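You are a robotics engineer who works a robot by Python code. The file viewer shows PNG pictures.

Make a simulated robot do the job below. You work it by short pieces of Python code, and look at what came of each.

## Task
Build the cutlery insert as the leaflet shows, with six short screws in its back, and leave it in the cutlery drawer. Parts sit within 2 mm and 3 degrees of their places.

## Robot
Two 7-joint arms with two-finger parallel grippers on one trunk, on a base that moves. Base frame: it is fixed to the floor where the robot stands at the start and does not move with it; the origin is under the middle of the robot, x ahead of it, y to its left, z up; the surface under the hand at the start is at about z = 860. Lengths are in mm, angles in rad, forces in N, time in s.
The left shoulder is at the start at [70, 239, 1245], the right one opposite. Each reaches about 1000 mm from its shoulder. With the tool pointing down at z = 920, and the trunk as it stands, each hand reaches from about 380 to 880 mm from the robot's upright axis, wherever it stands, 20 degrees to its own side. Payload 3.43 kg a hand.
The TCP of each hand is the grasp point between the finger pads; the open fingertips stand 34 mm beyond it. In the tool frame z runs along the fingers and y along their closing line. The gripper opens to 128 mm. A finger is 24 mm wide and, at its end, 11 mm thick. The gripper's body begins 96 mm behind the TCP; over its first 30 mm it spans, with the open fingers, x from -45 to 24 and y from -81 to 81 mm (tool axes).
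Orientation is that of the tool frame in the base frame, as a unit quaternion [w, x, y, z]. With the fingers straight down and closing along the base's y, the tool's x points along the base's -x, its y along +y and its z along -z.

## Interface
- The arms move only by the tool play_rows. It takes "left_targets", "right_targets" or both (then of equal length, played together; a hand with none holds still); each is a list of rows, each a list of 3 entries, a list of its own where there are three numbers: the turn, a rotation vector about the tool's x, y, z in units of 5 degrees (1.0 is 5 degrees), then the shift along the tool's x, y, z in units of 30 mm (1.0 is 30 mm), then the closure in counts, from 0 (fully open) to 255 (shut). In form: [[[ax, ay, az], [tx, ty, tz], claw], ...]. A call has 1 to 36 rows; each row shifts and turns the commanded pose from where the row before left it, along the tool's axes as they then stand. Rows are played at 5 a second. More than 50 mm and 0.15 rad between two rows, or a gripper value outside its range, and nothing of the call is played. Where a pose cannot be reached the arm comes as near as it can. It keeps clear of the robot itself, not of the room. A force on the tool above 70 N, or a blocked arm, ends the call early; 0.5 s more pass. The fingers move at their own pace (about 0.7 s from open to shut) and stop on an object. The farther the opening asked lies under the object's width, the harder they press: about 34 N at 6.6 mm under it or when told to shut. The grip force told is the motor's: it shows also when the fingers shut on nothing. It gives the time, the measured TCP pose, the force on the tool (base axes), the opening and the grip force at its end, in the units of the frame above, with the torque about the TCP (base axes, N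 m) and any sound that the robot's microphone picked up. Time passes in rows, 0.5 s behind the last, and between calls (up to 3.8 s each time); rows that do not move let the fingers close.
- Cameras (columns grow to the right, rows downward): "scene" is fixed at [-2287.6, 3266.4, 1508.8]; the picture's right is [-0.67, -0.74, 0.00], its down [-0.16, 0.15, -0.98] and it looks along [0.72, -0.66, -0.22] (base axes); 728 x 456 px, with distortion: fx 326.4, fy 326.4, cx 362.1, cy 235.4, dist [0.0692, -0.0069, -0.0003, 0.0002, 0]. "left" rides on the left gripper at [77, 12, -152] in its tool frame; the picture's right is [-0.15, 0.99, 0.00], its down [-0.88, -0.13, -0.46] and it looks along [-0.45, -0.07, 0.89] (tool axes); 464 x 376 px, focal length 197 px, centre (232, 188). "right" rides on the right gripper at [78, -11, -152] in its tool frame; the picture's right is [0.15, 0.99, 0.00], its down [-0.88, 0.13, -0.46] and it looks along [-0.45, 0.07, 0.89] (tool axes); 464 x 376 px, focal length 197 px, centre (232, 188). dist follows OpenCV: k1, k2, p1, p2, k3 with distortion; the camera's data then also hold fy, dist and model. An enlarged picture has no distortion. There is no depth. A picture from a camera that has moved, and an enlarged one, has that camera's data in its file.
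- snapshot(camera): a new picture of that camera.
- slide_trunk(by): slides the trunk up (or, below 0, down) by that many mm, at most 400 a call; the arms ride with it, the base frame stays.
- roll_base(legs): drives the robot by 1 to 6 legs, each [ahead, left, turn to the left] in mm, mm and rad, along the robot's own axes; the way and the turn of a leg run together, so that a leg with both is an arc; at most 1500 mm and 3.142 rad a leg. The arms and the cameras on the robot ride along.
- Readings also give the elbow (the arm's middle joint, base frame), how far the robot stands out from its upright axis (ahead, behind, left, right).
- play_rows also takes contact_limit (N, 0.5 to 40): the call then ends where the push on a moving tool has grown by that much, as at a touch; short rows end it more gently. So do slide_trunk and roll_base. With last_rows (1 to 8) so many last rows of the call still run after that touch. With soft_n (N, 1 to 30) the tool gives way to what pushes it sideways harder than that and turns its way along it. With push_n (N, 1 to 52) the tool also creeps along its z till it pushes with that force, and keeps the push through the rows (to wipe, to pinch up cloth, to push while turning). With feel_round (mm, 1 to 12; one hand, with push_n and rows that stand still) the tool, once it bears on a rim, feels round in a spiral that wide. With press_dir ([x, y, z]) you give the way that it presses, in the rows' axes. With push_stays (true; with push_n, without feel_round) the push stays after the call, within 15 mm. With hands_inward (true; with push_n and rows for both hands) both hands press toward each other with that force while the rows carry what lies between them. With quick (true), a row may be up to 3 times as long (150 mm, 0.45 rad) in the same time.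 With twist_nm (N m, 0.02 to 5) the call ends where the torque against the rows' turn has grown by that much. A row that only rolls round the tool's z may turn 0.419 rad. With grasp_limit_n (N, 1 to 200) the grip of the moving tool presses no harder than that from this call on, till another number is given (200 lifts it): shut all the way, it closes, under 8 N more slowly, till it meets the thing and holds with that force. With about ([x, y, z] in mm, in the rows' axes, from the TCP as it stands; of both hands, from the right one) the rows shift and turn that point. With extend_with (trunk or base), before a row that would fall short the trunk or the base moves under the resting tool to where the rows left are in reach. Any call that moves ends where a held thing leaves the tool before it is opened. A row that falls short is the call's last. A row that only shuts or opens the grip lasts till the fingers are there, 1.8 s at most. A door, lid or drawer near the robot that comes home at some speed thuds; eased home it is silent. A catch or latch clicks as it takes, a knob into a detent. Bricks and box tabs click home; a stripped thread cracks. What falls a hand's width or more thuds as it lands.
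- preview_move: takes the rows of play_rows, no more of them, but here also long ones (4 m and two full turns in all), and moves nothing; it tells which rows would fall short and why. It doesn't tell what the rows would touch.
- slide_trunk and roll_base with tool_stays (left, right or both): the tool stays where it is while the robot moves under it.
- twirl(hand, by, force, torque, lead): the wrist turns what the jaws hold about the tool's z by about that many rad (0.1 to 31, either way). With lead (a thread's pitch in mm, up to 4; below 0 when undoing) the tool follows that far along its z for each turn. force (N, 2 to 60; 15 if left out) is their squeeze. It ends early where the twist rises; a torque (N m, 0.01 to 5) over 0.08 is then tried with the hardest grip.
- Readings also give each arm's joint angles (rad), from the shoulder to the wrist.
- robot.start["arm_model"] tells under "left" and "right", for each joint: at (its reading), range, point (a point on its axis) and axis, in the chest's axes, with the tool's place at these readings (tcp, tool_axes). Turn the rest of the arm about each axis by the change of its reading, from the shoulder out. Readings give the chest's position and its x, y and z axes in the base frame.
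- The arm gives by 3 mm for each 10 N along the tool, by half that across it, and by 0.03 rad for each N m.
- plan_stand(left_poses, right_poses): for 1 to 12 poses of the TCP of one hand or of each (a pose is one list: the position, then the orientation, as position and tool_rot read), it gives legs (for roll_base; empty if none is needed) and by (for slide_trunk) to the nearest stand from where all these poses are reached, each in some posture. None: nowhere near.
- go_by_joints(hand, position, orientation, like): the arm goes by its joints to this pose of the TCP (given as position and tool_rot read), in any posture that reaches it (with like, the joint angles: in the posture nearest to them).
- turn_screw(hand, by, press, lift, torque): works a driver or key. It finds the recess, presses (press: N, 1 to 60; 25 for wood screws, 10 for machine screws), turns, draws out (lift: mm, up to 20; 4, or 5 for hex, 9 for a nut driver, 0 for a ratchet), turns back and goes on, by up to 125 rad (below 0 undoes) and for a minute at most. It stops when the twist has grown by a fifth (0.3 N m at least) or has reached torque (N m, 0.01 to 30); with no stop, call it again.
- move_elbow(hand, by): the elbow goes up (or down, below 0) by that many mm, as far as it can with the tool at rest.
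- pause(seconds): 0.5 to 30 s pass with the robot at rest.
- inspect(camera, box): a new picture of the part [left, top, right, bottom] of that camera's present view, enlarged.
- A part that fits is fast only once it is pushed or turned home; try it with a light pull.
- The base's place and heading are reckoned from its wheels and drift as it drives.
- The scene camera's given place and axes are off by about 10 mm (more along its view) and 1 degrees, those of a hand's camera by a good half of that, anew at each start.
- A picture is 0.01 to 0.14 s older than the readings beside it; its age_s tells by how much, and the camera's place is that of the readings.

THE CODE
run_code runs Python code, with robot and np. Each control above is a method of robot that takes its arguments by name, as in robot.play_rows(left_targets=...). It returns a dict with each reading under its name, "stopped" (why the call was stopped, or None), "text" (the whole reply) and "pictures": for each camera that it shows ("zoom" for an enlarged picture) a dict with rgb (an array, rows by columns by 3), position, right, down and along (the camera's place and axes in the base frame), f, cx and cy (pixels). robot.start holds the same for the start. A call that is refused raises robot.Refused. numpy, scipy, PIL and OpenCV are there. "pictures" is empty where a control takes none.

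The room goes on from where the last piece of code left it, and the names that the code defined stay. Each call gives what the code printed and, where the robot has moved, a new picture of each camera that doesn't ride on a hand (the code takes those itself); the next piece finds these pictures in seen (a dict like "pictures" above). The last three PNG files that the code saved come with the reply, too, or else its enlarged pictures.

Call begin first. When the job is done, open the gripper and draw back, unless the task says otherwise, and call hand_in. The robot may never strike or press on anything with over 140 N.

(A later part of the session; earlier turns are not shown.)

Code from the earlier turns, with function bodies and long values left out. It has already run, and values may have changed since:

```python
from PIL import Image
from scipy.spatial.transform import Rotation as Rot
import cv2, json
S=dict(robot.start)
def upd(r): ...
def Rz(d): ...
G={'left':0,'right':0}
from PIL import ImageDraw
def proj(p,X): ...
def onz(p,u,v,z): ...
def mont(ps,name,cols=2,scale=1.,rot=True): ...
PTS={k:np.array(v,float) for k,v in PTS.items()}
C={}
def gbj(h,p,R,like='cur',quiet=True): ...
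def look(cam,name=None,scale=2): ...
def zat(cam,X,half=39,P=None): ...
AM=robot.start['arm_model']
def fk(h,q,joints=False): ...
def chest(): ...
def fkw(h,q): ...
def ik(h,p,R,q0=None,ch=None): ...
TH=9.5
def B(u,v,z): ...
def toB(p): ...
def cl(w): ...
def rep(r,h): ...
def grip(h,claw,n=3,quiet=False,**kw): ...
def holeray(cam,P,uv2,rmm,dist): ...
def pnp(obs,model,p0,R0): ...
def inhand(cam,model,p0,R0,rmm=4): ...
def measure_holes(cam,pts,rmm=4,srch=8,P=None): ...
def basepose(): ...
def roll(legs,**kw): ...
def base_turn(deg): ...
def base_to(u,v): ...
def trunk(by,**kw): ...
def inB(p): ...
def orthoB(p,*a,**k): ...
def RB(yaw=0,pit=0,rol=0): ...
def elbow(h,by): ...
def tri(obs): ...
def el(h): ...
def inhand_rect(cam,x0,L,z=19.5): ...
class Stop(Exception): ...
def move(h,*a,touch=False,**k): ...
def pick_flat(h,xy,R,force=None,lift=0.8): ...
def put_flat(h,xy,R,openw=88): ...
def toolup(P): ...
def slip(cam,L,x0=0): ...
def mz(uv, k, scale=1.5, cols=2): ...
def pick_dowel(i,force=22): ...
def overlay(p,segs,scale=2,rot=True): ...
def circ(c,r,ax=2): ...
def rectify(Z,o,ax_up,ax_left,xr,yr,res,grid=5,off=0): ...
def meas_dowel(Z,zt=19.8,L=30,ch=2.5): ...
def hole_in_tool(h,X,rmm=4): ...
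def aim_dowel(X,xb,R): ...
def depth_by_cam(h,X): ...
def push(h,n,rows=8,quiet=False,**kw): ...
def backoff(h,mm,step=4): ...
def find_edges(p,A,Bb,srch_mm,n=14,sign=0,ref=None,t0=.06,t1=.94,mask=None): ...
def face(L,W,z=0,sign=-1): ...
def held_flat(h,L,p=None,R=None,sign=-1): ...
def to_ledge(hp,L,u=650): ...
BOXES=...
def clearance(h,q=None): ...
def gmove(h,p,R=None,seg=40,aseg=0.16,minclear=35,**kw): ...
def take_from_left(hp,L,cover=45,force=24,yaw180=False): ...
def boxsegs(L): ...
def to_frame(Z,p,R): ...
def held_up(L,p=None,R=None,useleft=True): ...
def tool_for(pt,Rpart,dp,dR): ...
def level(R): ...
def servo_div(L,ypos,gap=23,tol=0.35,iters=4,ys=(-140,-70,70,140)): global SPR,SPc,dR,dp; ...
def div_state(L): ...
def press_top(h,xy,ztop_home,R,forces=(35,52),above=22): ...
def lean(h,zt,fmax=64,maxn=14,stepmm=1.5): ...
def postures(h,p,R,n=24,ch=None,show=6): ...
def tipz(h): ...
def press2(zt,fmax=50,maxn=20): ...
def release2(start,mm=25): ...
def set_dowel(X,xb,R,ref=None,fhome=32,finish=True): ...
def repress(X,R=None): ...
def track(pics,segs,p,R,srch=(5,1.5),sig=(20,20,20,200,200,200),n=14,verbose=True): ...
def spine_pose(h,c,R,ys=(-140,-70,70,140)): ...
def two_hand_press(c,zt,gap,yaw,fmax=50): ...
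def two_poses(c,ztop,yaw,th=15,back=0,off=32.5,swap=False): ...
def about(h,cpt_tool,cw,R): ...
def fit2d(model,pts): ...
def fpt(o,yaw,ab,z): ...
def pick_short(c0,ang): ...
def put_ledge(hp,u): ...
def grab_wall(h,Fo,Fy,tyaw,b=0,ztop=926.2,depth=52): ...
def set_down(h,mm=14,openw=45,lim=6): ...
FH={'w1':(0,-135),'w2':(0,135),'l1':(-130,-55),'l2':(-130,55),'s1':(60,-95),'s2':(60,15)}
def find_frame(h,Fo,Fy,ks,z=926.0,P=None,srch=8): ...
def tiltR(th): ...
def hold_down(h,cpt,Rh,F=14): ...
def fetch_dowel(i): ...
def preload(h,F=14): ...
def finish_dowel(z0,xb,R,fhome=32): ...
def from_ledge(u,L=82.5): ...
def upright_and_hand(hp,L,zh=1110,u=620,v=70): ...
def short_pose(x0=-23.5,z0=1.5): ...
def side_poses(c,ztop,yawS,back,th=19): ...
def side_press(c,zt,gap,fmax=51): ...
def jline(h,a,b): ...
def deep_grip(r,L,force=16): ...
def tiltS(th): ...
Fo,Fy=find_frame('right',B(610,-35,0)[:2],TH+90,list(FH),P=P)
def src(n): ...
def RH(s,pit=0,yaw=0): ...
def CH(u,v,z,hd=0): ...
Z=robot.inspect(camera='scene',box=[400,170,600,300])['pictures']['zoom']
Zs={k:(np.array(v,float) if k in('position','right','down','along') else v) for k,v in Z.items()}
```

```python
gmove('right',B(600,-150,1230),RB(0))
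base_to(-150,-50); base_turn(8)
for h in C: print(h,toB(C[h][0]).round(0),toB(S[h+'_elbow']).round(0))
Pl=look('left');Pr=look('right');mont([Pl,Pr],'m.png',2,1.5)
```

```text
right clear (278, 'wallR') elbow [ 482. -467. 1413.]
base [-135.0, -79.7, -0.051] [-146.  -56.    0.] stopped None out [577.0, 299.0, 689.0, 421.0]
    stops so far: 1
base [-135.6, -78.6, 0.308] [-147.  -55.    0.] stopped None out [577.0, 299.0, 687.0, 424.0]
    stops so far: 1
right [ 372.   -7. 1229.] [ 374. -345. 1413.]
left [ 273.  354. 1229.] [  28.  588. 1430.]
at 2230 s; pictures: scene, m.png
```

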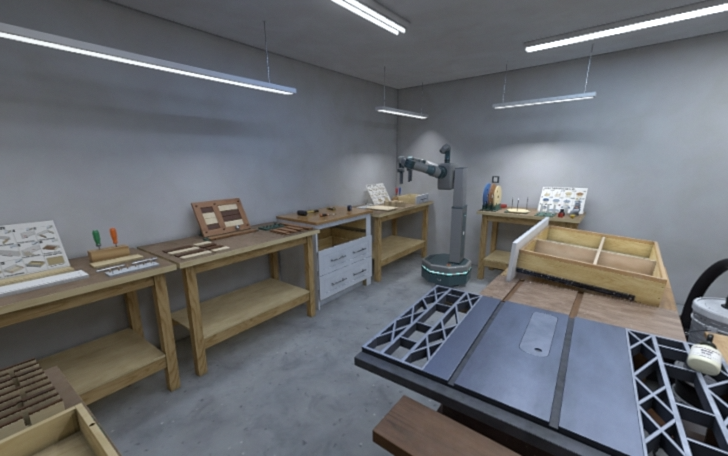

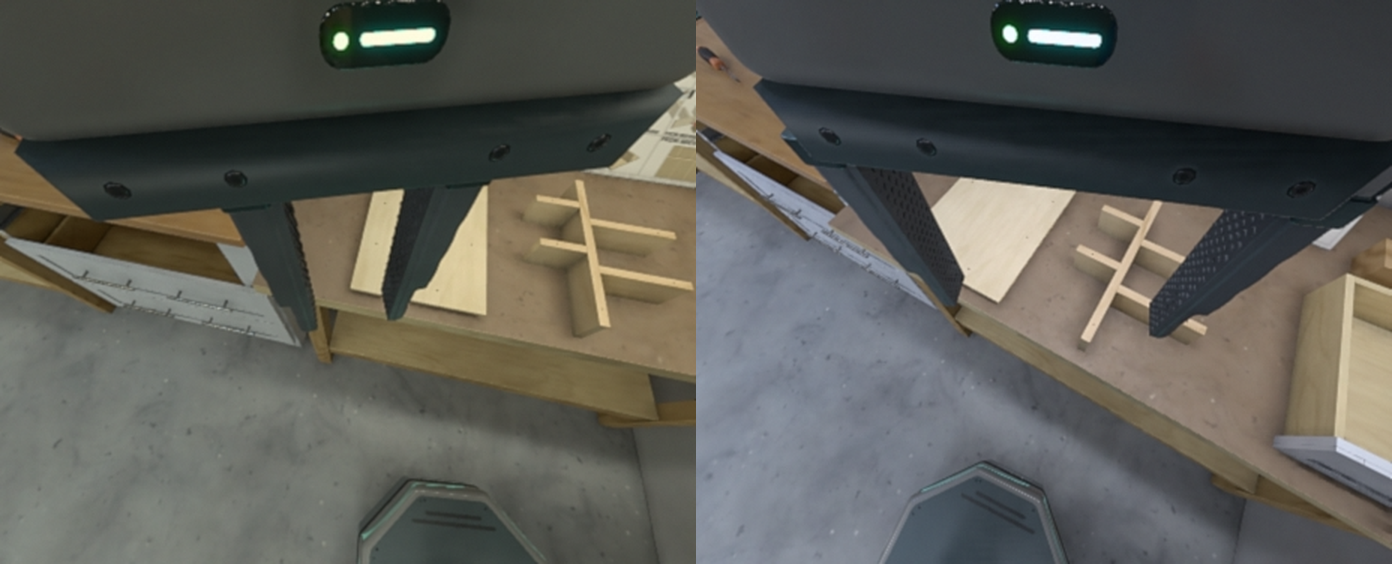

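```python
trunk(-80)
G['left']=0
gmove('right',B(600,-90,1130),RB(0))
gmove('left',B(590,255,1110),RB(0))
move('left',hold=3)
Pl=look('left');Pr=look('right');mont([Pl,Pr],'m.png',2,1.5)
ph=measure_holes('left',[PTS['p%d'%i] for i in range(1,7)],2,22,Pl)
print([None if p is None else toB(p).round(1).tolist() for p in ph])
print([toB(PTS['p%d'%i]).round(1).tolist() for i in range(1,7)])
fh=measure_holes('right',[fpt(Fo,Fy,FH[k],926) for k in FH],1.4,18,Pr)
print([None if p is None else toB(p).round(1).tolist() for p in fh]); print([toB(fpt(Fo,Fy,FH[k],926)).round(1).tolist() for k in FH])
orthoB(Pr,926,[400,800],[-250,120],0.5,'o.png',50)
```

```text
trunk [-129.0, -76.1, 1244.5] None
right clear (265, 'drawer') elbow [ 377. -345. 1308.]
left clear (422, 'leaflet') elbow [ 271.  377. 1332.]
[[741.0, 233.2, 882.4], [701.7, 172.7, 882.4], [591.7, 171.3, 882.2], [470.9, 229.7, 882.2], [549.2, 360.8, 882.4], [659.3, 362.2, 882.5]]
[[741.5, 224.7, 882.4], [701.8, 164.5, 882.4], [591.8, 163.8, 882.2], [471.3, 223.1, 882.2], [550.5, 353.5, 882.4], [660.5, 354.2, 882.5]]
[[745.9, -28.9, 926.0], [475.9, -30.6, 926.0], [666.5, -159.3, 926.0], [556.7, -160.0, 926.0], [705.4, 30.8, 926.0], [595.5, 30.1, 926.0]]
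[[744.7, -36.3, 926.0], [474.7, -35.2, 926.0], [664.2, -165.9, 926.0], [554.2, -165.5, 926.0], [705.0, 23.9, 926.0], [595.0, 24.3, 926.0]]
at 2250 s; pictures: scene, m.png, o.png
```

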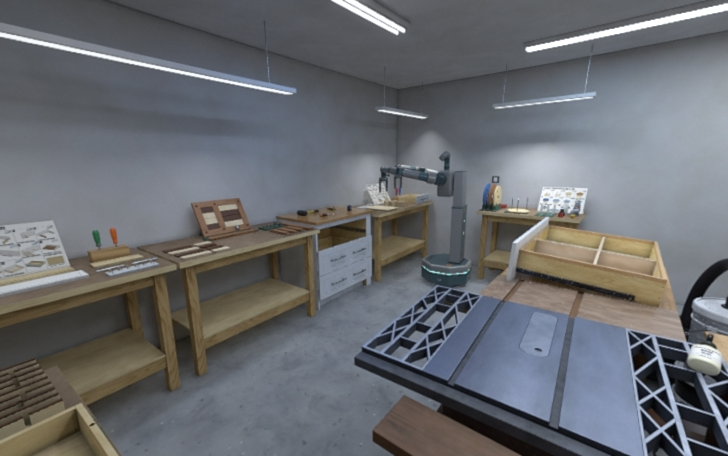

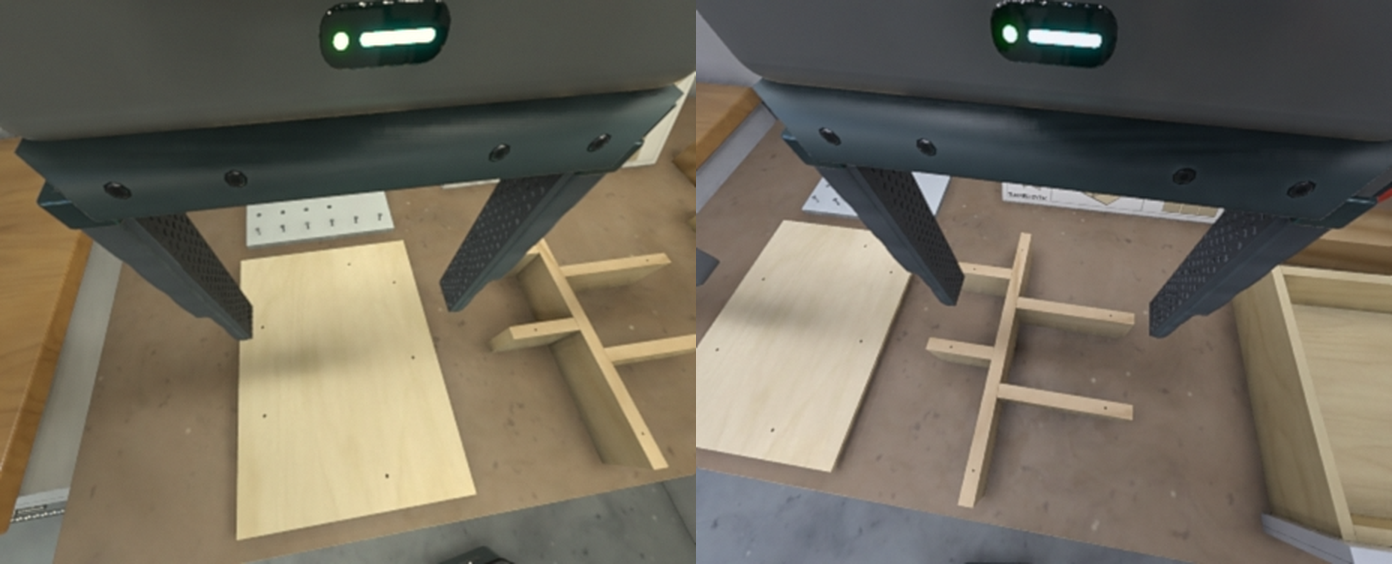

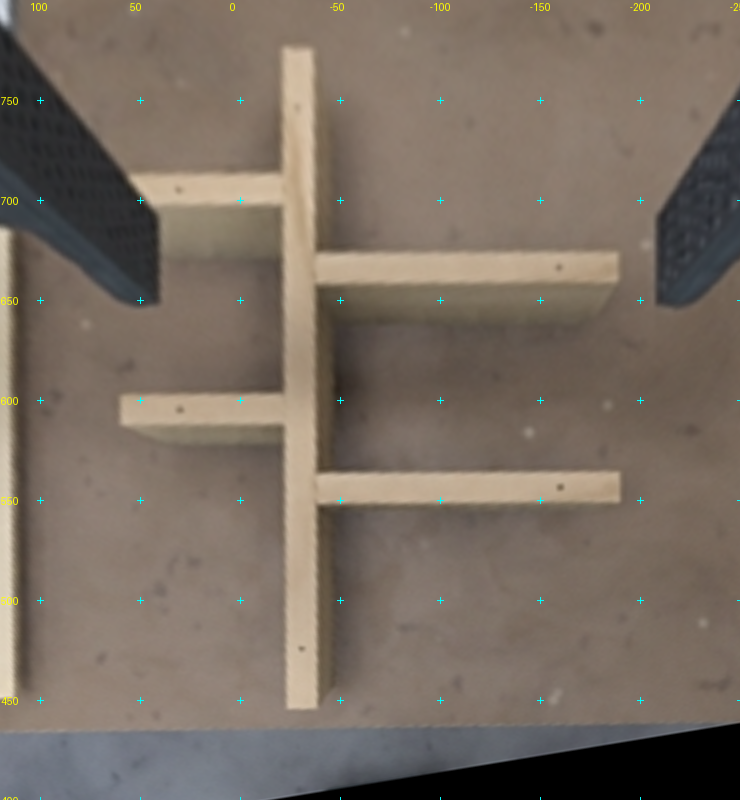

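```python
Fo,Fy,res=fit2d([FH[k] for k in FH],fh); print(toB([*Fo,0]).round(2),Fy-TH,res.round(2))
# panel model, seen from its inner face (mirror of FH)
PK=['w1','s1','s2','w2','l2','l1']
Po,Py,res=fit2d([(-FH[k][0],FH[k][1]) for k in PK],ph); print(toB([*Po,0]).round(2),Py-TH,res.round(2))
a=orthoB(Pl,860,[400,500],[100,420],0.25,'o1.png',20)
b=orthoB(Pl,882.4,[400,500],[100,420],0.25,'o2.png',20)
```

```text
[610.83 -29.73   0.  ] 90.34629376393372 [[ 0.02 -0.07]
 [-0.05 -0.07]
 [ 0.12  0.13]
 [ 0.07 -0.06]
 [-0.08  0.09]
 [-0.09 -0.02]]
[605.92 231.48   0.  ] 90.74988489583586 [[-0.03 -0.08]
 [ 0.01  0.04]
 [-0.04  0.01]
 [-0.04  0.04]
 [ 0.05  0.04]
 [ 0.04 -0.04]]
at 2250 s; pictures: o1.png, o2.png
```

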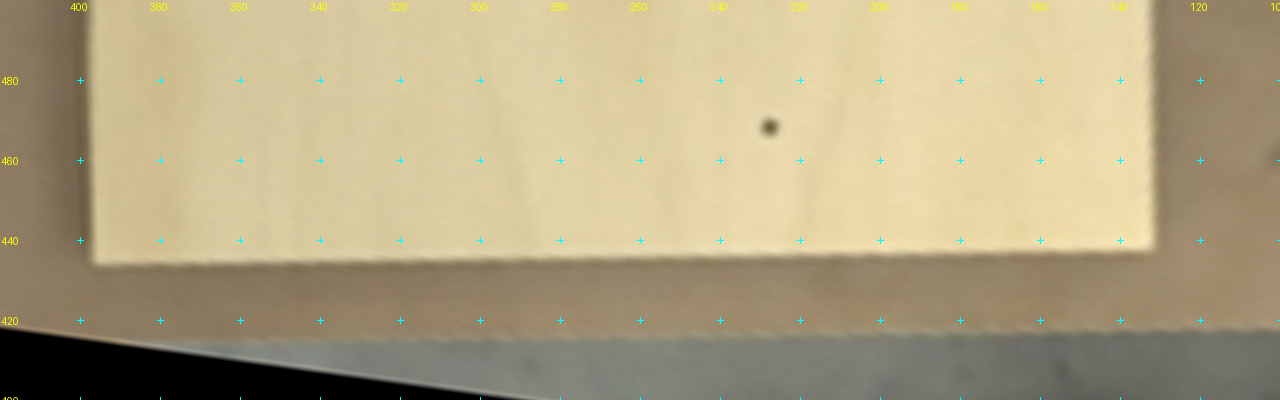

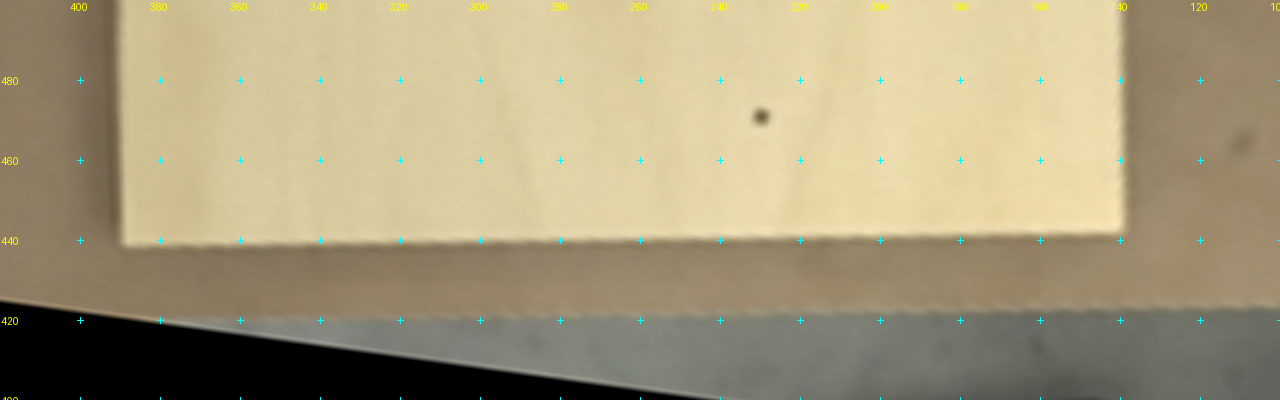

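```python
BOXES['bench']=([413,-800,0],[1100,640,860])
def simpath(h,q,wps,n=6,verbose=True):
    rg=np.array(AM[h]['range']); q=np.array(q,float)
    for (p0,R0,z0),(p1,R1,z1) in zip(wps[:-1],wps[1:]):
        rv=Rot.from_matrix(R0.T@R1).as_rotvec(); worst=(9,0); emax=0; cm=(1e9,'')
        for i in range(1,n+1):
            t=i/n; c,Rc=chest(); c=c.copy(); c[2]=z0+(z1-z0)*t
            q,e1,e2=ik(h,p0+(p1-p0)*t,R0@Rot.from_rotvec(rv*t).as_matrix(),q,(c,Rc))
            m=np.minimum(q-rg[:,0],rg[:,1]-q); 
            if m.min()<worst[0]: worst=(round(m.min(),2),int(m.argmin())+1)
            emax=max(emax,e1,e2*100)
        elb=toB(c+Rc@fk(h,q,True)[2][3])
        if verbose: print(toB(p1).round(0),q.round(2),'margin',worst,'err %.1f'%emax,'elbow',elb.round(0))
    return q
for s in (90,-90):
    print('--- s',s)
    qs=postures('left',B(400,264,879),RH(s),n=14,show=4)
    q0=max(qs,key=lambda q:fkw('left',q)[2][3][2]-2000*(abs(q[4])>2))
    print(q0.round(2))
    z=1244
    for mid in (0,180):
        wps=[(B(400,264,879),RH(s),z),(B(480,264,879),RH(s),z),(B(480,264,1080),RH(s),1444),(B(450,200,1250),RH(s,65),1444),(B(450,200,1250),RH(mid,65),1444),(B(450,200,1250),RH(-s,65),1444),(B(480,100,1130),RH(-s),1444),(B(490,-65,1000),RH(-s),1244),(B(490,-65,929),RH(-s),1200)]
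        print('mid',mid); simpath('left',q0,wps)
```

```text
--- s 90
0.47 [-0.18  0.32 -0.19  2.05 -0.4  -0.28 -0.91] [-168.  314.  836.] (205, 'bench')
0.47 [-0.03  0.64 -0.57  2.05 -0.99 -0.58 -0.09] [-127.  436.  891.] (205, 'bench')
0.47 [ 0.14  0.79 -0.86  2.05 -1.05 -0.79  0.11] [-85. 487. 932.] (205, 'bench')
0.47 [ 0.56  0.92 -1.45  2.05 -1.03 -1.11  0.34] [  -0.  532. 1004.] (205, 'bench')
[ 0.82  0.91 -1.8   2.05 -1.   -1.28  0.45]
mid 0
[480. 264. 879.] [ 0.91  0.82 -1.75  1.87 -0.91 -1.16  0.5 ] margin (np.float64(0.49), 4) err 0.0 elbow [  92.  516. 1045.]
[ 480.  264. 1080.] [ 0.91  0.82 -1.75  1.87 -0.9  -1.16  0.5 ] margin (np.float64(0.64), 4) err 0.0 elbow [  92.  517. 1246.]
[ 450.  200. 1250.] [ 1.67  0.73 -1.65  2.05  1.22 -1.37 -0.34] margin (np.float64(0.29), 4) err 0.0 elbow [ 192.  499. 1477.]
[ 450.  200. 1250.] [ 1.53  0.72 -1.46  2.05  1.18 -1.49  1.18] margin (np.float64(0.46), 4) err 0.0 elbow [ 194.  498. 1434.]
[ 450.  200. 1250.] [ 1.37  0.7  -1.24  2.05  1.12 -1.63  2.69] margin (np.float64(0.31), 7) err 0.0 elbow [ 196.  490. 1384.]
[ 480.  100. 1130.] [ 0.49  0.46 -1.13  1.98 -0.84 -1.07  2.95] margin (np.float64(0.05), 7) err 0.0 elbow [  63.  384. 1100.]
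[ 490.  -65. 1000.] [ 0.58  0.08 -1.19  1.89 -0.82 -1.28  2.72] margin (np.float64(0.1), 7) err 0.0 elbow [135. 233. 892.]
[490. -65. 929.] [ 0.56  0.09 -1.21  1.84 -0.86 -1.24  2.78] margin (np.float64(0.22), 7) err 0.0 elbow [125. 235. 842.]
mid 180
[480. 264. 879.] [ 0.91  0.82 -1.75  1.87 -0.91 -1.16  0.5 ] margin (np.float64(0.49), 4) err 0.0 elbow [  92.  516. 1045.]
[ 480.  264. 1080.] [ 0.91  0.82 -1.75  1.87 -0.9  -1.16  0.5 ] margin (np.float64(0.64), 4) err 0.0 elbow [  92.  517. 1246.]
[ 450.  200. 1250.] [ 1.67  0.73 -1.65  2.05  1.22 -1.37 -0.34] margin (np.float64(0.29), 4) err 0.0 elbow [ 192.  499. 1477.]
[ 450.  200. 1250.] [ 1.81  0.71 -1.82  2.05  1.26 -1.25 -1.87] margin (np.float64(0.46), 4) err 0.0 elbow [ 190.  493. 1517.]
[ 450.  200. 1250.] [ 2.27  0.42 -2.52  2.14  1.13 -0.72 -2.95] margin (np.float64(0.05), 7) err 11.1 elbow [ 189.  396. 1679.]
[ 480.  100. 1130.] [ 1.48  0.22 -2.49  1.98 -0.35 -1.82 -2.34] margin (np.float64(0.08), 3) err 0.0 elbow [ 296.  324. 1378.]
[ 490.  -65. 1000.] [ 1.51 -0.06 -2.24  1.89 -0.1  -1.86 -2.51] margin (np.float64(0.12), 3) err 0.0 elbow [ 319.  201. 1198.]
[490. -65. 929.] [ 1.46 -0.07 -2.27  1.84 -0.13 -1.85 -2.49] margin (np.float64(0.15), 6) err 0.0 elbow [ 317.  197. 1134.]
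--- s -90
0.47 [ 0.67  0.92 -1.59  2.05  2.12  1.18  0.39] [  21.  536. 1020.] (205, 'bench')
0.36 [-0.19 -0.05  0.13  2.05 -2.34  0.4  -2.35] [-155.  171.  818.] (205, 'bench')
0.3 [-0.2   0.06  0.04  2.05 -2.56  0.31 -2.06] [-165.  212.  819.] (205, 'bench')
0.3 [-0.14  0.46 -0.34  2.05 -0.78 -0.38  2.7 ] [-157.  369.  855.] (205, 'bench')
[ 0.68  0.92 -1.61  2.05 -1.02 -1.19 -2.75]
mid 0
[480. 264. 879.] [ 0.78  0.83 -1.57  1.87 -0.93 -1.08 -2.72] margin (np.float64(0.26), 7) err 0.0 elbow [  68.  515. 1021.]
[ 480.  264. 1080.] [ 0.78  0.83 -1.57  1.87 -0.93 -1.08 -2.72] margin (np.float64(0.28), 7) err 0.0 elbow [  68.  515. 1222.]
[ 450.  200. 1250.] [ 2.27  0.42 -2.52  2.14  1.13 -0.72 -2.95] margin (np.float64(0.05), 7) err 11.1 elbow [ 189.  396. 1679.]
[ 450.  200. 1250.] [ 2.27 -0.   -2.52  2.46  0.67 -1.23 -2.95] margin (np.float64(0.05), 3) err 117.7 elbow [ 238.  223. 1698.]
[ 450.  200. 1250.] [ 2.27  0.42 -2.52  2.14 -2.01  0.72 -2.95] margin (np.float64(0.05), 3) err 282.7 elbow [ 189.  395. 1679.]
[ 480.  100. 1130.] [ 1.66 -0.06 -2.52  1.99 -2.81  1.86 -2.09] margin (np.float64(0.05), 5) err 33.0 elbow [ 321.  209. 1457.]
[ 490.  -65. 1000.] [ 1.77 -0.34 -2.52  1.89 -2.81  1.81 -2.06] margin (np.float64(0.05), 3) err 28.2 elbow [ 306.   91. 1298.]
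[490. -65. 929.] [ 1.71 -0.34 -2.52  1.84 -2.81  1.82 -2.08] margin (np.float64(0.05), 3) err 8.1 elbow [ 309.   90. 1229.]
mid 180
[480. 264. 879.] [ 0.78  0.83 -1.57  1.87 -0.93 -1.08 -2.72] margin (np.float64(0.26), 7) err 0.0 elbow [  68.  515. 1021.]
[ 480.  264. 1080.] [ 0.78  0.83 -1.57  1.87 -0.93 -1.08 -2.72] margin (np.float64(0.28), 7) err 0.0 elbow [  68.  515. 1222.]
[ 450.  200. 1250.] [ 2.27  0.42 -2.52  2.14  1.13 -0.72 -2.95] margin (np.float64(0.05), 7) err 11.1 elbow [ 189.  396. 1679.]
[ 450.  200. 1250.] [ 2.2   0.51 -2.39  2.05  1.37 -0.8  -1.73] margin (np.float64(0.05), 3) err 1.8 elbow [ 186.  428. 1652.]
[ 450.  200. 1250.] [ 2.1   0.59 -2.24  2.05  1.34 -0.94 -0.2 ] margin (np.float64(0.2), 3) err 0.0 elbow [ 187.  455. 1614.]
[ 480.  100. 1130.] [ 1.36  0.34 -2.3   1.98 -0.48 -1.73  0.61] margin (np.float64(0.26), 4) err 0.0 elbow [ 270.  367. 1336.]
[ 490.  -65. 1000.] [ 1.38  0.02 -2.09  1.89 -0.25 -1.83  0.43] margin (np.float64(0.18), 6) err 0.0 elbow [ 309.  234. 1148.]
[490. -65. 929.] [ 1.34  0.01 -2.12  1.84 -0.29 -1.81  0.46] margin (np.float64(0.18), 6) err 0.0 elbow [ 305.  230. 1086.]
at 2250 s; pictures: none, as the robot has not moved
```

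```python
YP=Py-TH-90; print(YP)
grip('left',cl(16),n=4,quiet=True)
gbj('left',B(370,264,1060),RH(90,0,YP),like=[0.82,0.91,-1.8,2.1,-1.0,-1.28,0.45]); print(S['left_joint angles'],toB(S['left_elbow']))
gmove('left',B(372,264,920),RH(90,0,YP)); print(S['left_joint angles'])
move('left',hold=2)
P1=look('left','l.png')
```

```text
0.7498848958358622
[1.237, 1.047, -1.948, 2.51, -0.689, -1.443, 0.234] [  60.05548213  575.78452486 1159.3       ]
left clear (242, 'bench') elbow [  68.  549. 1085.]
[0.991, 0.934, -2.014, 2.197, -0.963, -1.442, 0.44]
at 2262 s; pictures: scene, l.png
```

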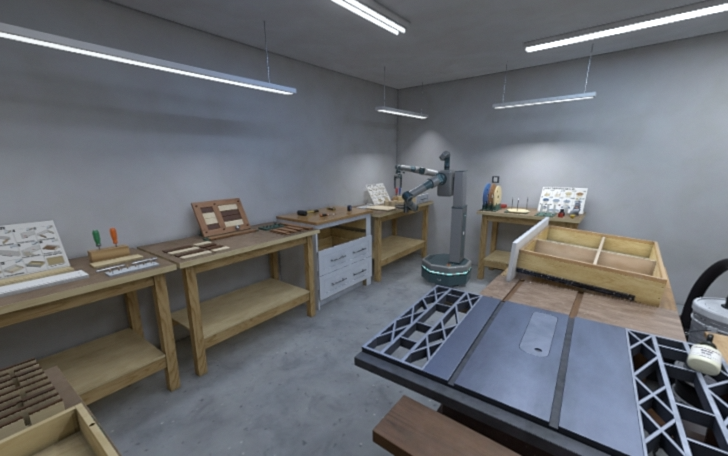

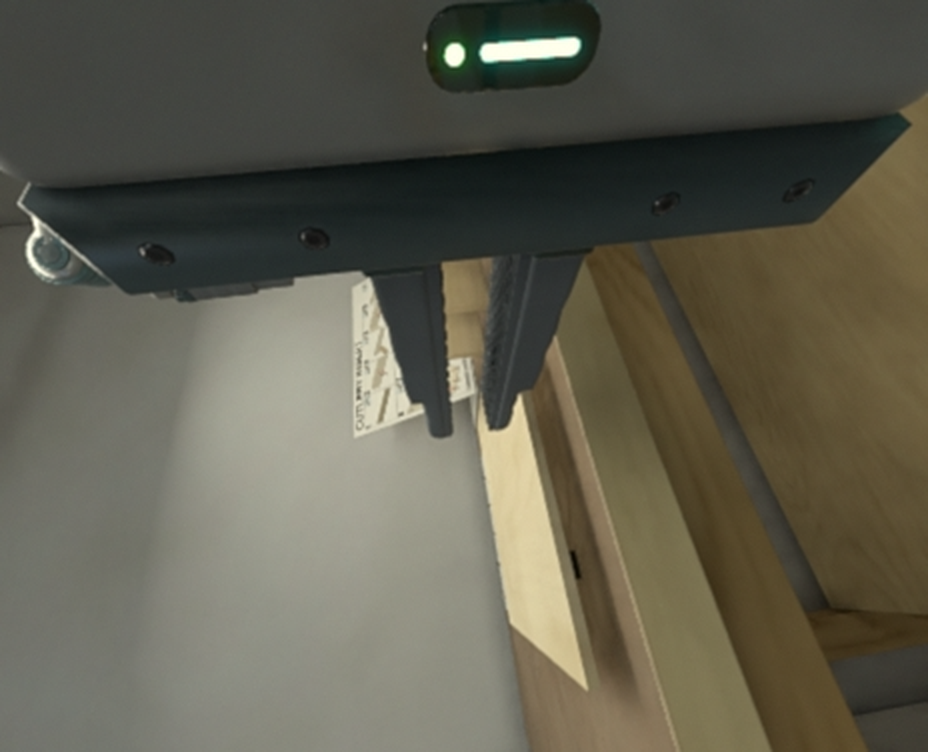

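```python
gmove('left',B(358,264,900),RH(90,0,YP)); move('left',B(358,264,858),step=12,hold=3,contact_limit=5)
P2=look('left','l.png')
def vortho(P,u0,vr,zr,res,name,grid=10):
    vs=np.arange(vr[1],vr[0],-res)-res/2; zs=np.arange(zr[1],zr[0],-res)-res/2
    V,Zz=np.meshgrid(vs,zs); X=np.stack([u0*np.ones_like(V),V,Zz],-1)@Rz(TH).T
    d=X-P['position']; zc=d@P['along']; uu=P['cx']+P['f']*(d@P['right'])/zc-0.5; vv=P['cy']+P['f']*(d@P['down'])/zc-0.5
    im=Image.fromarray(cv2.remap(P['rgb'],uu.astype('f4'),vv.astype('f4'),cv2.INTER_CUBIC)); dr=ImageDraw.Draw(im)
    for v in np.arange(np.ceil(vr[0]/grid)*grid,vr[1],grid):
        dr.text(((vr[1]-v)/res,0),'%d'%v,fill='yellow')
        for z in np.arange(np.ceil(zr[0]/grid)*grid,zr[1],grid):
            x,y=(vr[1]-v)/res,(zr[1]-z)/res; dr.line([x-3,y,x+3,y],fill='cyan');dr.line([x,y-3,x,y+3],fill='cyan')
    for z in np.arange(np.ceil(zr[0]/grid)*grid,zr[1],grid): dr.text((0,(zr[1]-z)/res-5),'%d'%z,fill='yellow')
    if name: im.save(name)
    return im
from PIL import ImageDraw
vortho(P2,440,[130,410],[840,910],0.2,'o1.png',20)
Z2=zat('left',B(440,330,875),60,P2); vortho(Z2,440,[270,400],[845,900],0.1,'o2.png',10)
```

```text
left clear (251, 'bench') elbow [  66.  547. 1072.]
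at 2265 s; pictures: scene, l.png, o1.png, o2.png
```

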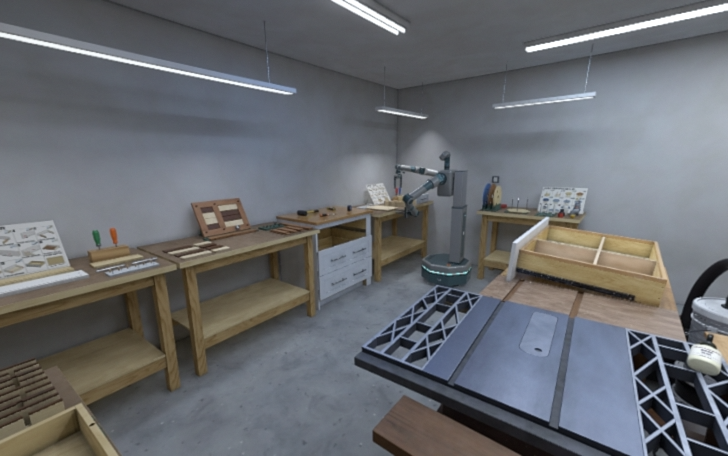

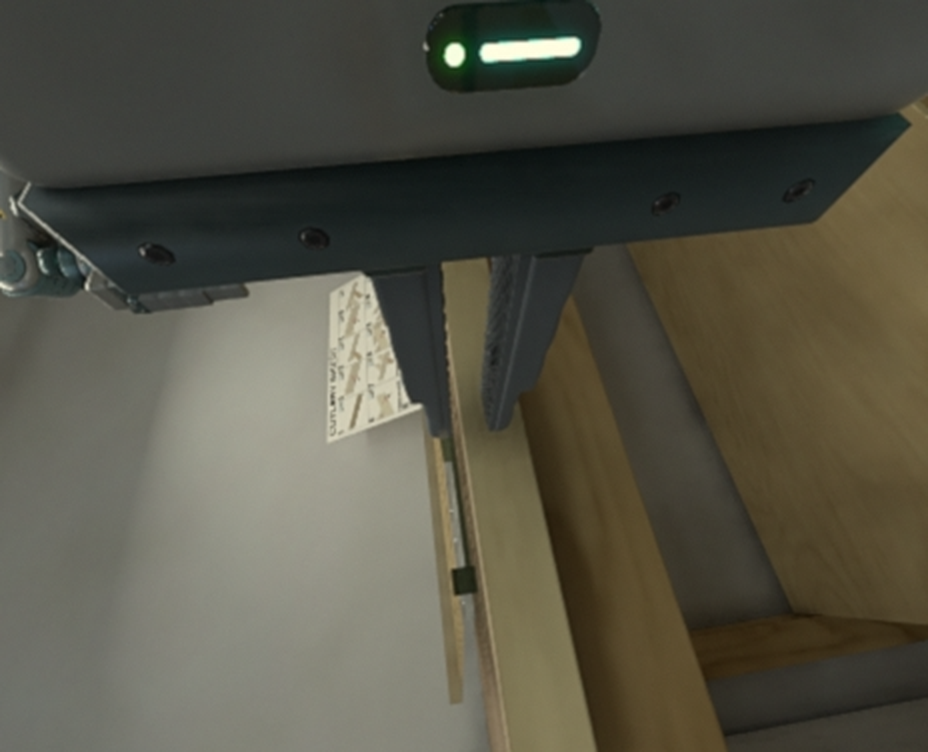

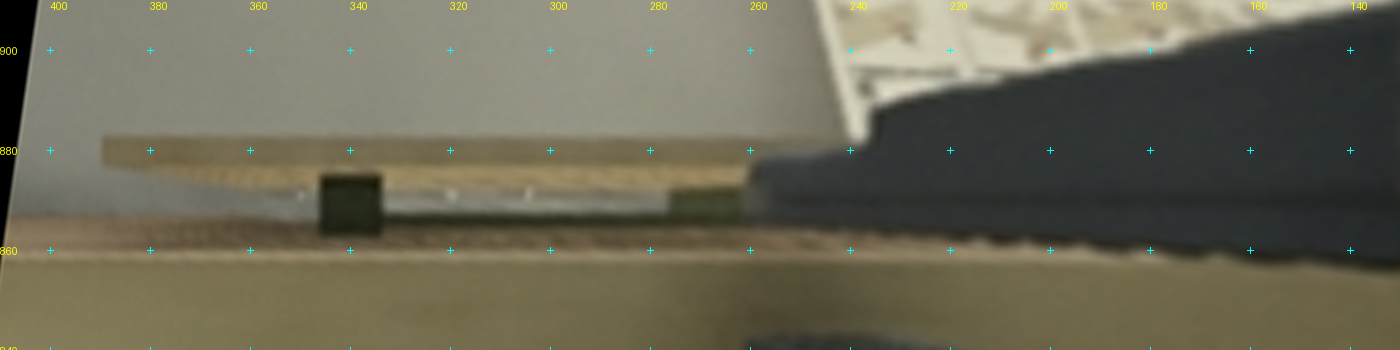

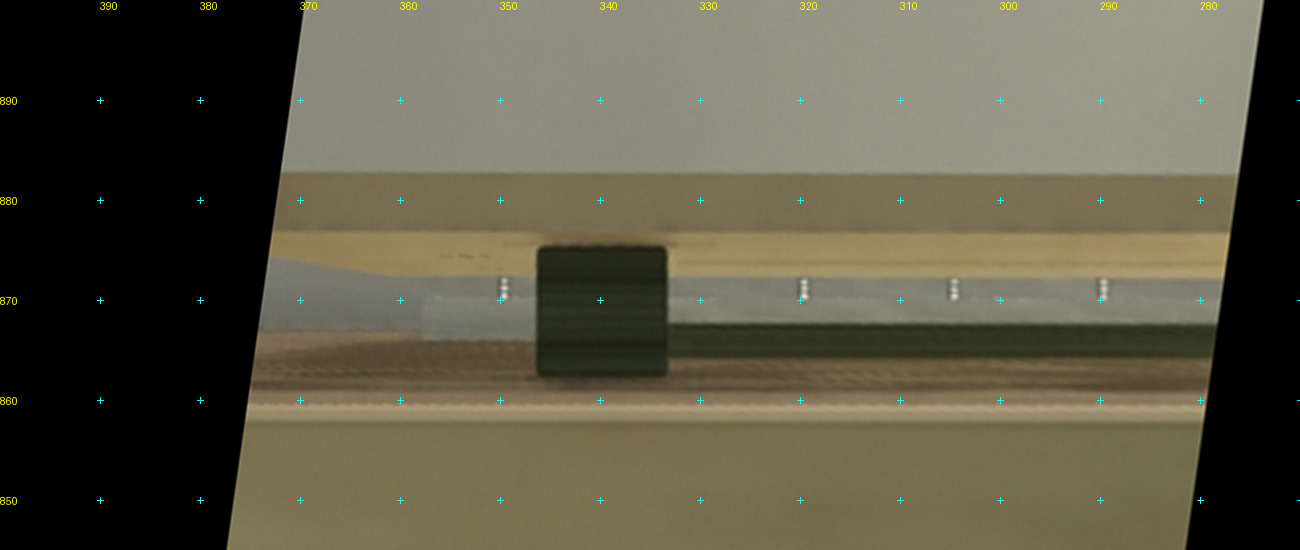

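```python
grip('left',cl(11),n=3,quiet=True)
move('left',B(372,264.3,879.6),step=8,contact_limit=4)
move('left',B(400,264.3,879.6),step=4,contact_limit=3,hold=3,quiet=False)
P3=look('left'); Z3=zat('left',B(438,275,879),45,P3)
print(toB(P3['tp']), (Rz(-TH)@P3['tR']).round(4))
vortho(Z3,434,[240,320],[855,905],0.08,'o2.png',10)
```

```text
[left t=2270] p=[350.9, 325.0, 879.1] err=[ 0.  -1.7 -0.5] [-1. -1. -4.] F=[0.02, -0.31, 0.1] T=[-0.03, -0.01, 0.01] w=11.2 g=0.2
    stops so far: 1
[399.98285466 262.03991967 879.75294351] [[-9.0e-03 -5.0e-04  1.0e+00]
 [ 1.0e+00  1.3e-03  9.0e-03]
 [-1.3e-03  1.0e+00  5.0e-04]]
at 2270 s; pictures: scene, o2.png
```

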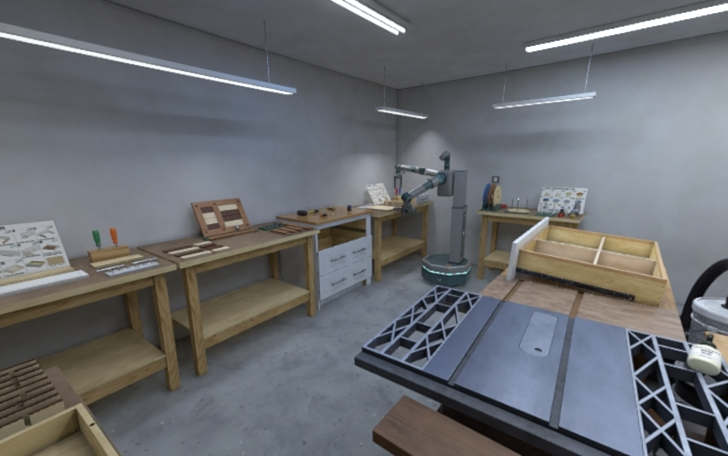

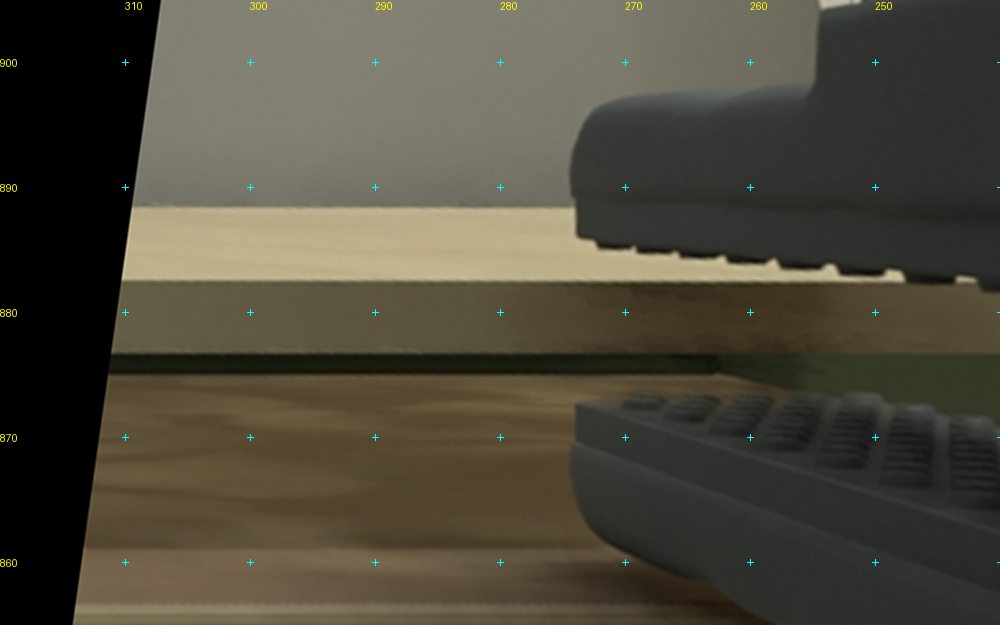

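```python
move('left',B(422,265.5,879.8),step=2,contact_limit=3,hold=2,quiet=False)
grip('left',255,n=8,grasp_limit_n=15)
uh=Rz(TH+YP)@[1,0,0]
move('left',d=[0,0,0.6],hold=1)
move('left',d=-uh*66,step=4,contact_limit=8,hold=2,quiet=False)
P4=look('left','l.png');Pr=look('right','r.png')
```

```text
[left t=2273] p=[372.4, 329.8, 878.4] err=[ 0.  -1.7 -1.4] [-3. -1. -4.] F=[0.04, -0.11, 0.1] T=[-0.03, -0.11, -0.01] w=11.2 g=0.0
    stops so far: 1
[left t=2276] p=[372.2, 330.5, 878.1] err=[-0.2 -1.  -1.7] [-2. -0. -9.] F=[-0.15, -0.2, 0.8] T=[0.11, 0.07, -0.07] w=5.9 g=13.2
    stops so far: 1
[left t=2280] p=[307.2, 320.2, 880.3] err=[-0.2  0.4 -0.1] [-3.  3. -6.] F=[0.83, 0.21, -0.19] T=[0.06, 0.03, -0.04] w=5.9 g=14.2
    stops so far: 1
at 2280 s; pictures: scene, l.png, r.png
```

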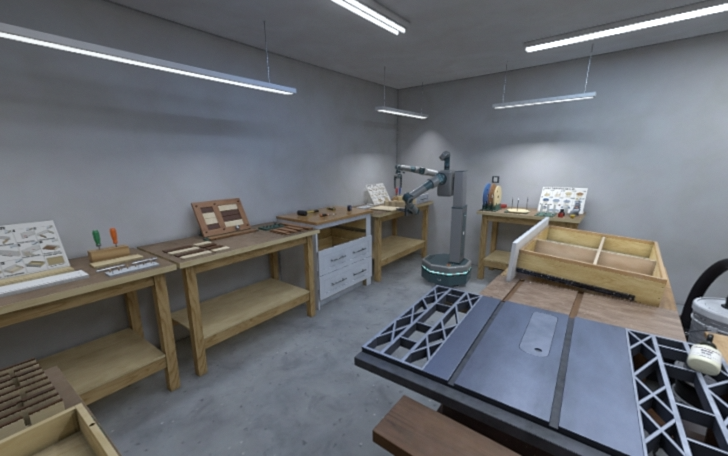

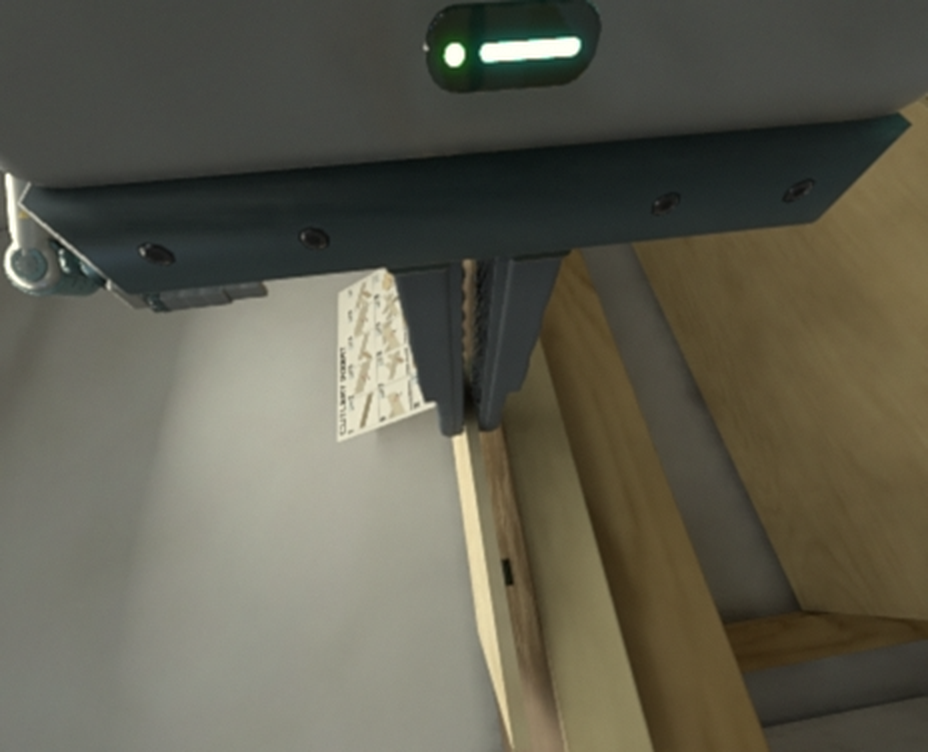

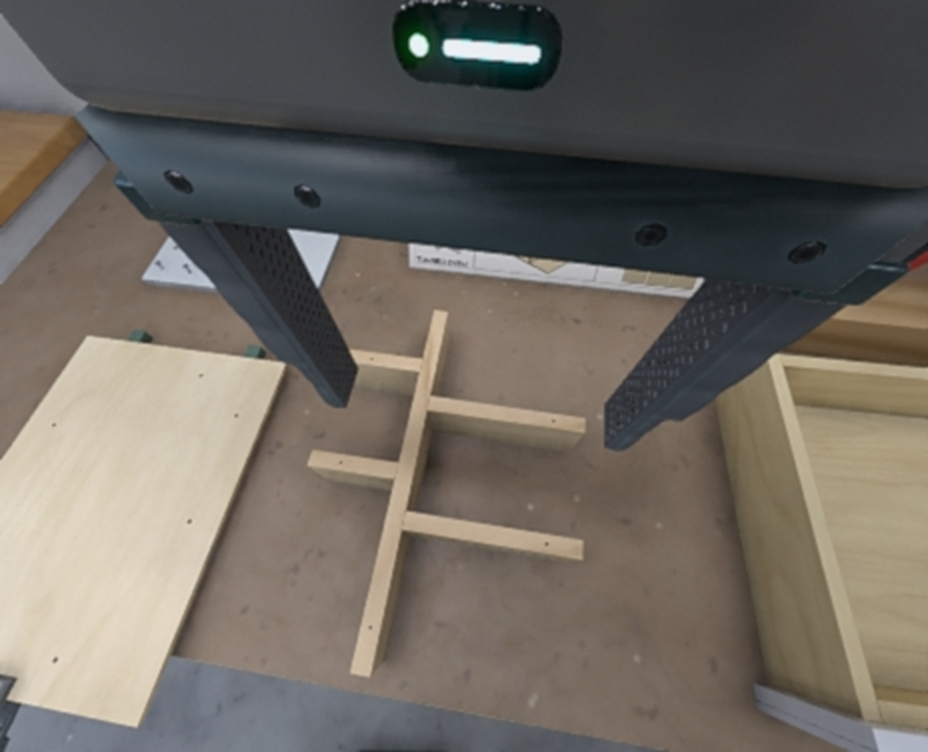

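```python
move('left',d=[0,0,-0.6],hold=1)
grip('left',cl(11),n=4,quiet=True,grasp_limit_n=200)
move('left',B(421,265.5,880.2),step=4,contact_limit=3,hold=2,quiet=False)
grip('left',255,n=6)
move('left',d=[0,0,12],step=2,hold=2,quiet=False)
move('left',d=[0,0,40],step=6,hold=4,quiet=False)
P4=look('left','l.png');Pr=look('right','r.png')
```

```text
[left t=2286] p=[371.2, 330.8, 878.0] err=[-0.2 -0.5 -2.2] [-4.  2. -5.] F=[0.08, -0.08, -0.21] T=[-0.03, -0.01, 0.02] w=10.8 g=0.0
    stops so far: 1
[left t=2287] p=[371.2, 331.0, 878.5] err=[-0.2 -0.3 -1.7] [-3.  1. -4.] F=[-0.21, -0.13, 1.84] T=[0.09, -0.01, -0.02] w=6.1 g=34.2
    stops so far: 1
[left t=2289] p=[370.8, 330.8, 889.7] err=[-0.6 -0.5 -2.5] [-2.  4. -1.] F=[0.0, -0.02, -3.13] T=[-0.08, 0.39, 0.0] w=6.1 g=34.5
    stops so far: 1
[left t=2291] p=[373.2, 332.0, 931.1] err=[ 1.8  0.7 -1.1] [ 2. -2. -3.] F=[-0.42, -0.14, -2.85] T=[-0.06, 0.4, 0.0] w=6.1 g=34.4
    stops so far: 1
at 2291 s; pictures: scene, l.png, r.png
```

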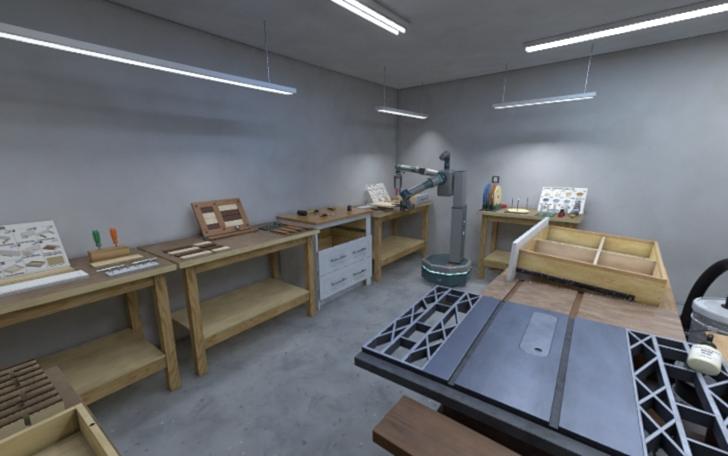

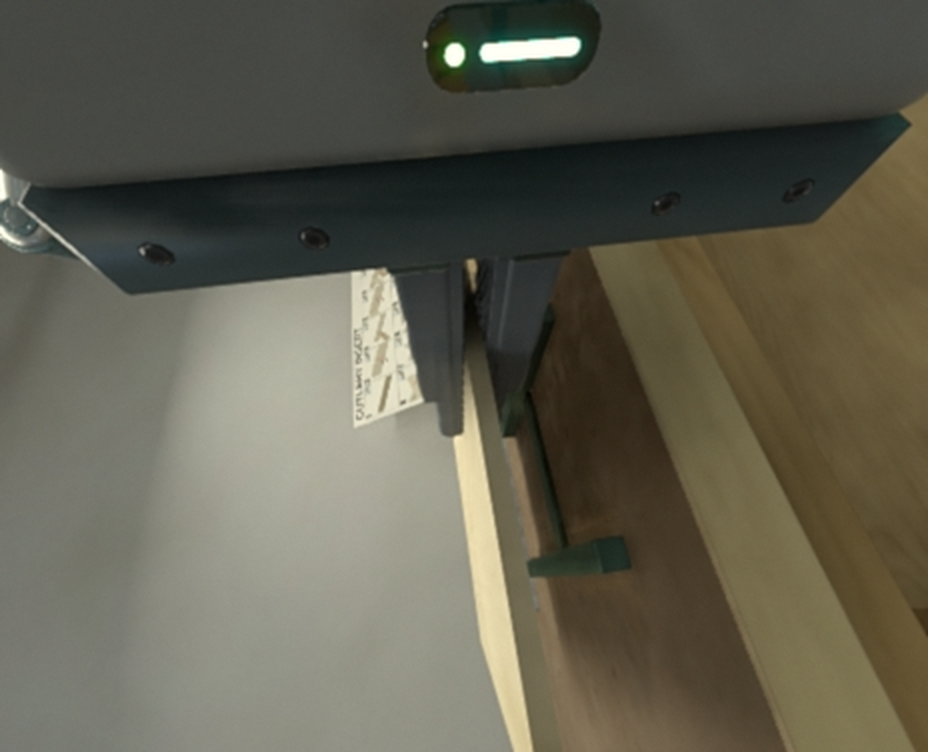

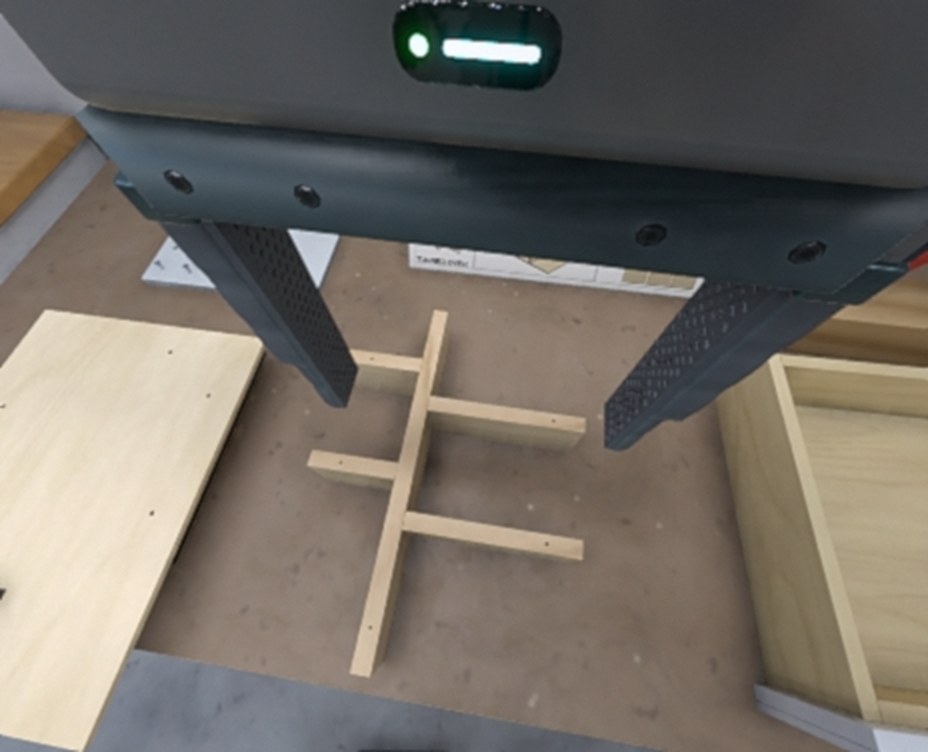

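```python
gmove('right',B(520,-340,1150),RB(0))
trunk(200)
R0p=RH(90,0,YP); p=C['left'][0]; 
move('left',B(450,240,1190),R0p,step=20)
print(S['left_joint angles'])
gmove('left',B(450,200,1270),RH(90,65),astep=0.08); print(S['left_joint angles']); rep(upd(robot.pause(seconds=0.5)),'left')
P4=look('left','l.png')
```

```text
right clear (176, 'wallR') elbow [ 274. -563. 1298.]
trunk [-128.1, -75.3, 1447.0] None
[1.169, 0.867, -1.929, 2.206, -0.712, -1.382, 0.354]
left clear (586, 'bench') elbow [ 183.  496. 1527.]
[1.815, 0.723, -1.782, 2.072, 1.283, -1.286, -0.302]
[left t=2313] p=[409.8, 272.0, 1272.3] err=[-1.   0.5  2.3] [-4. -0.  4.] F=[0.07, -0.31, -3.19] T=[-0.03, 0.15, -0.02] w=6.1 g=34.1
    stops so far: 1
at 2313 s; pictures: scene, l.png
```

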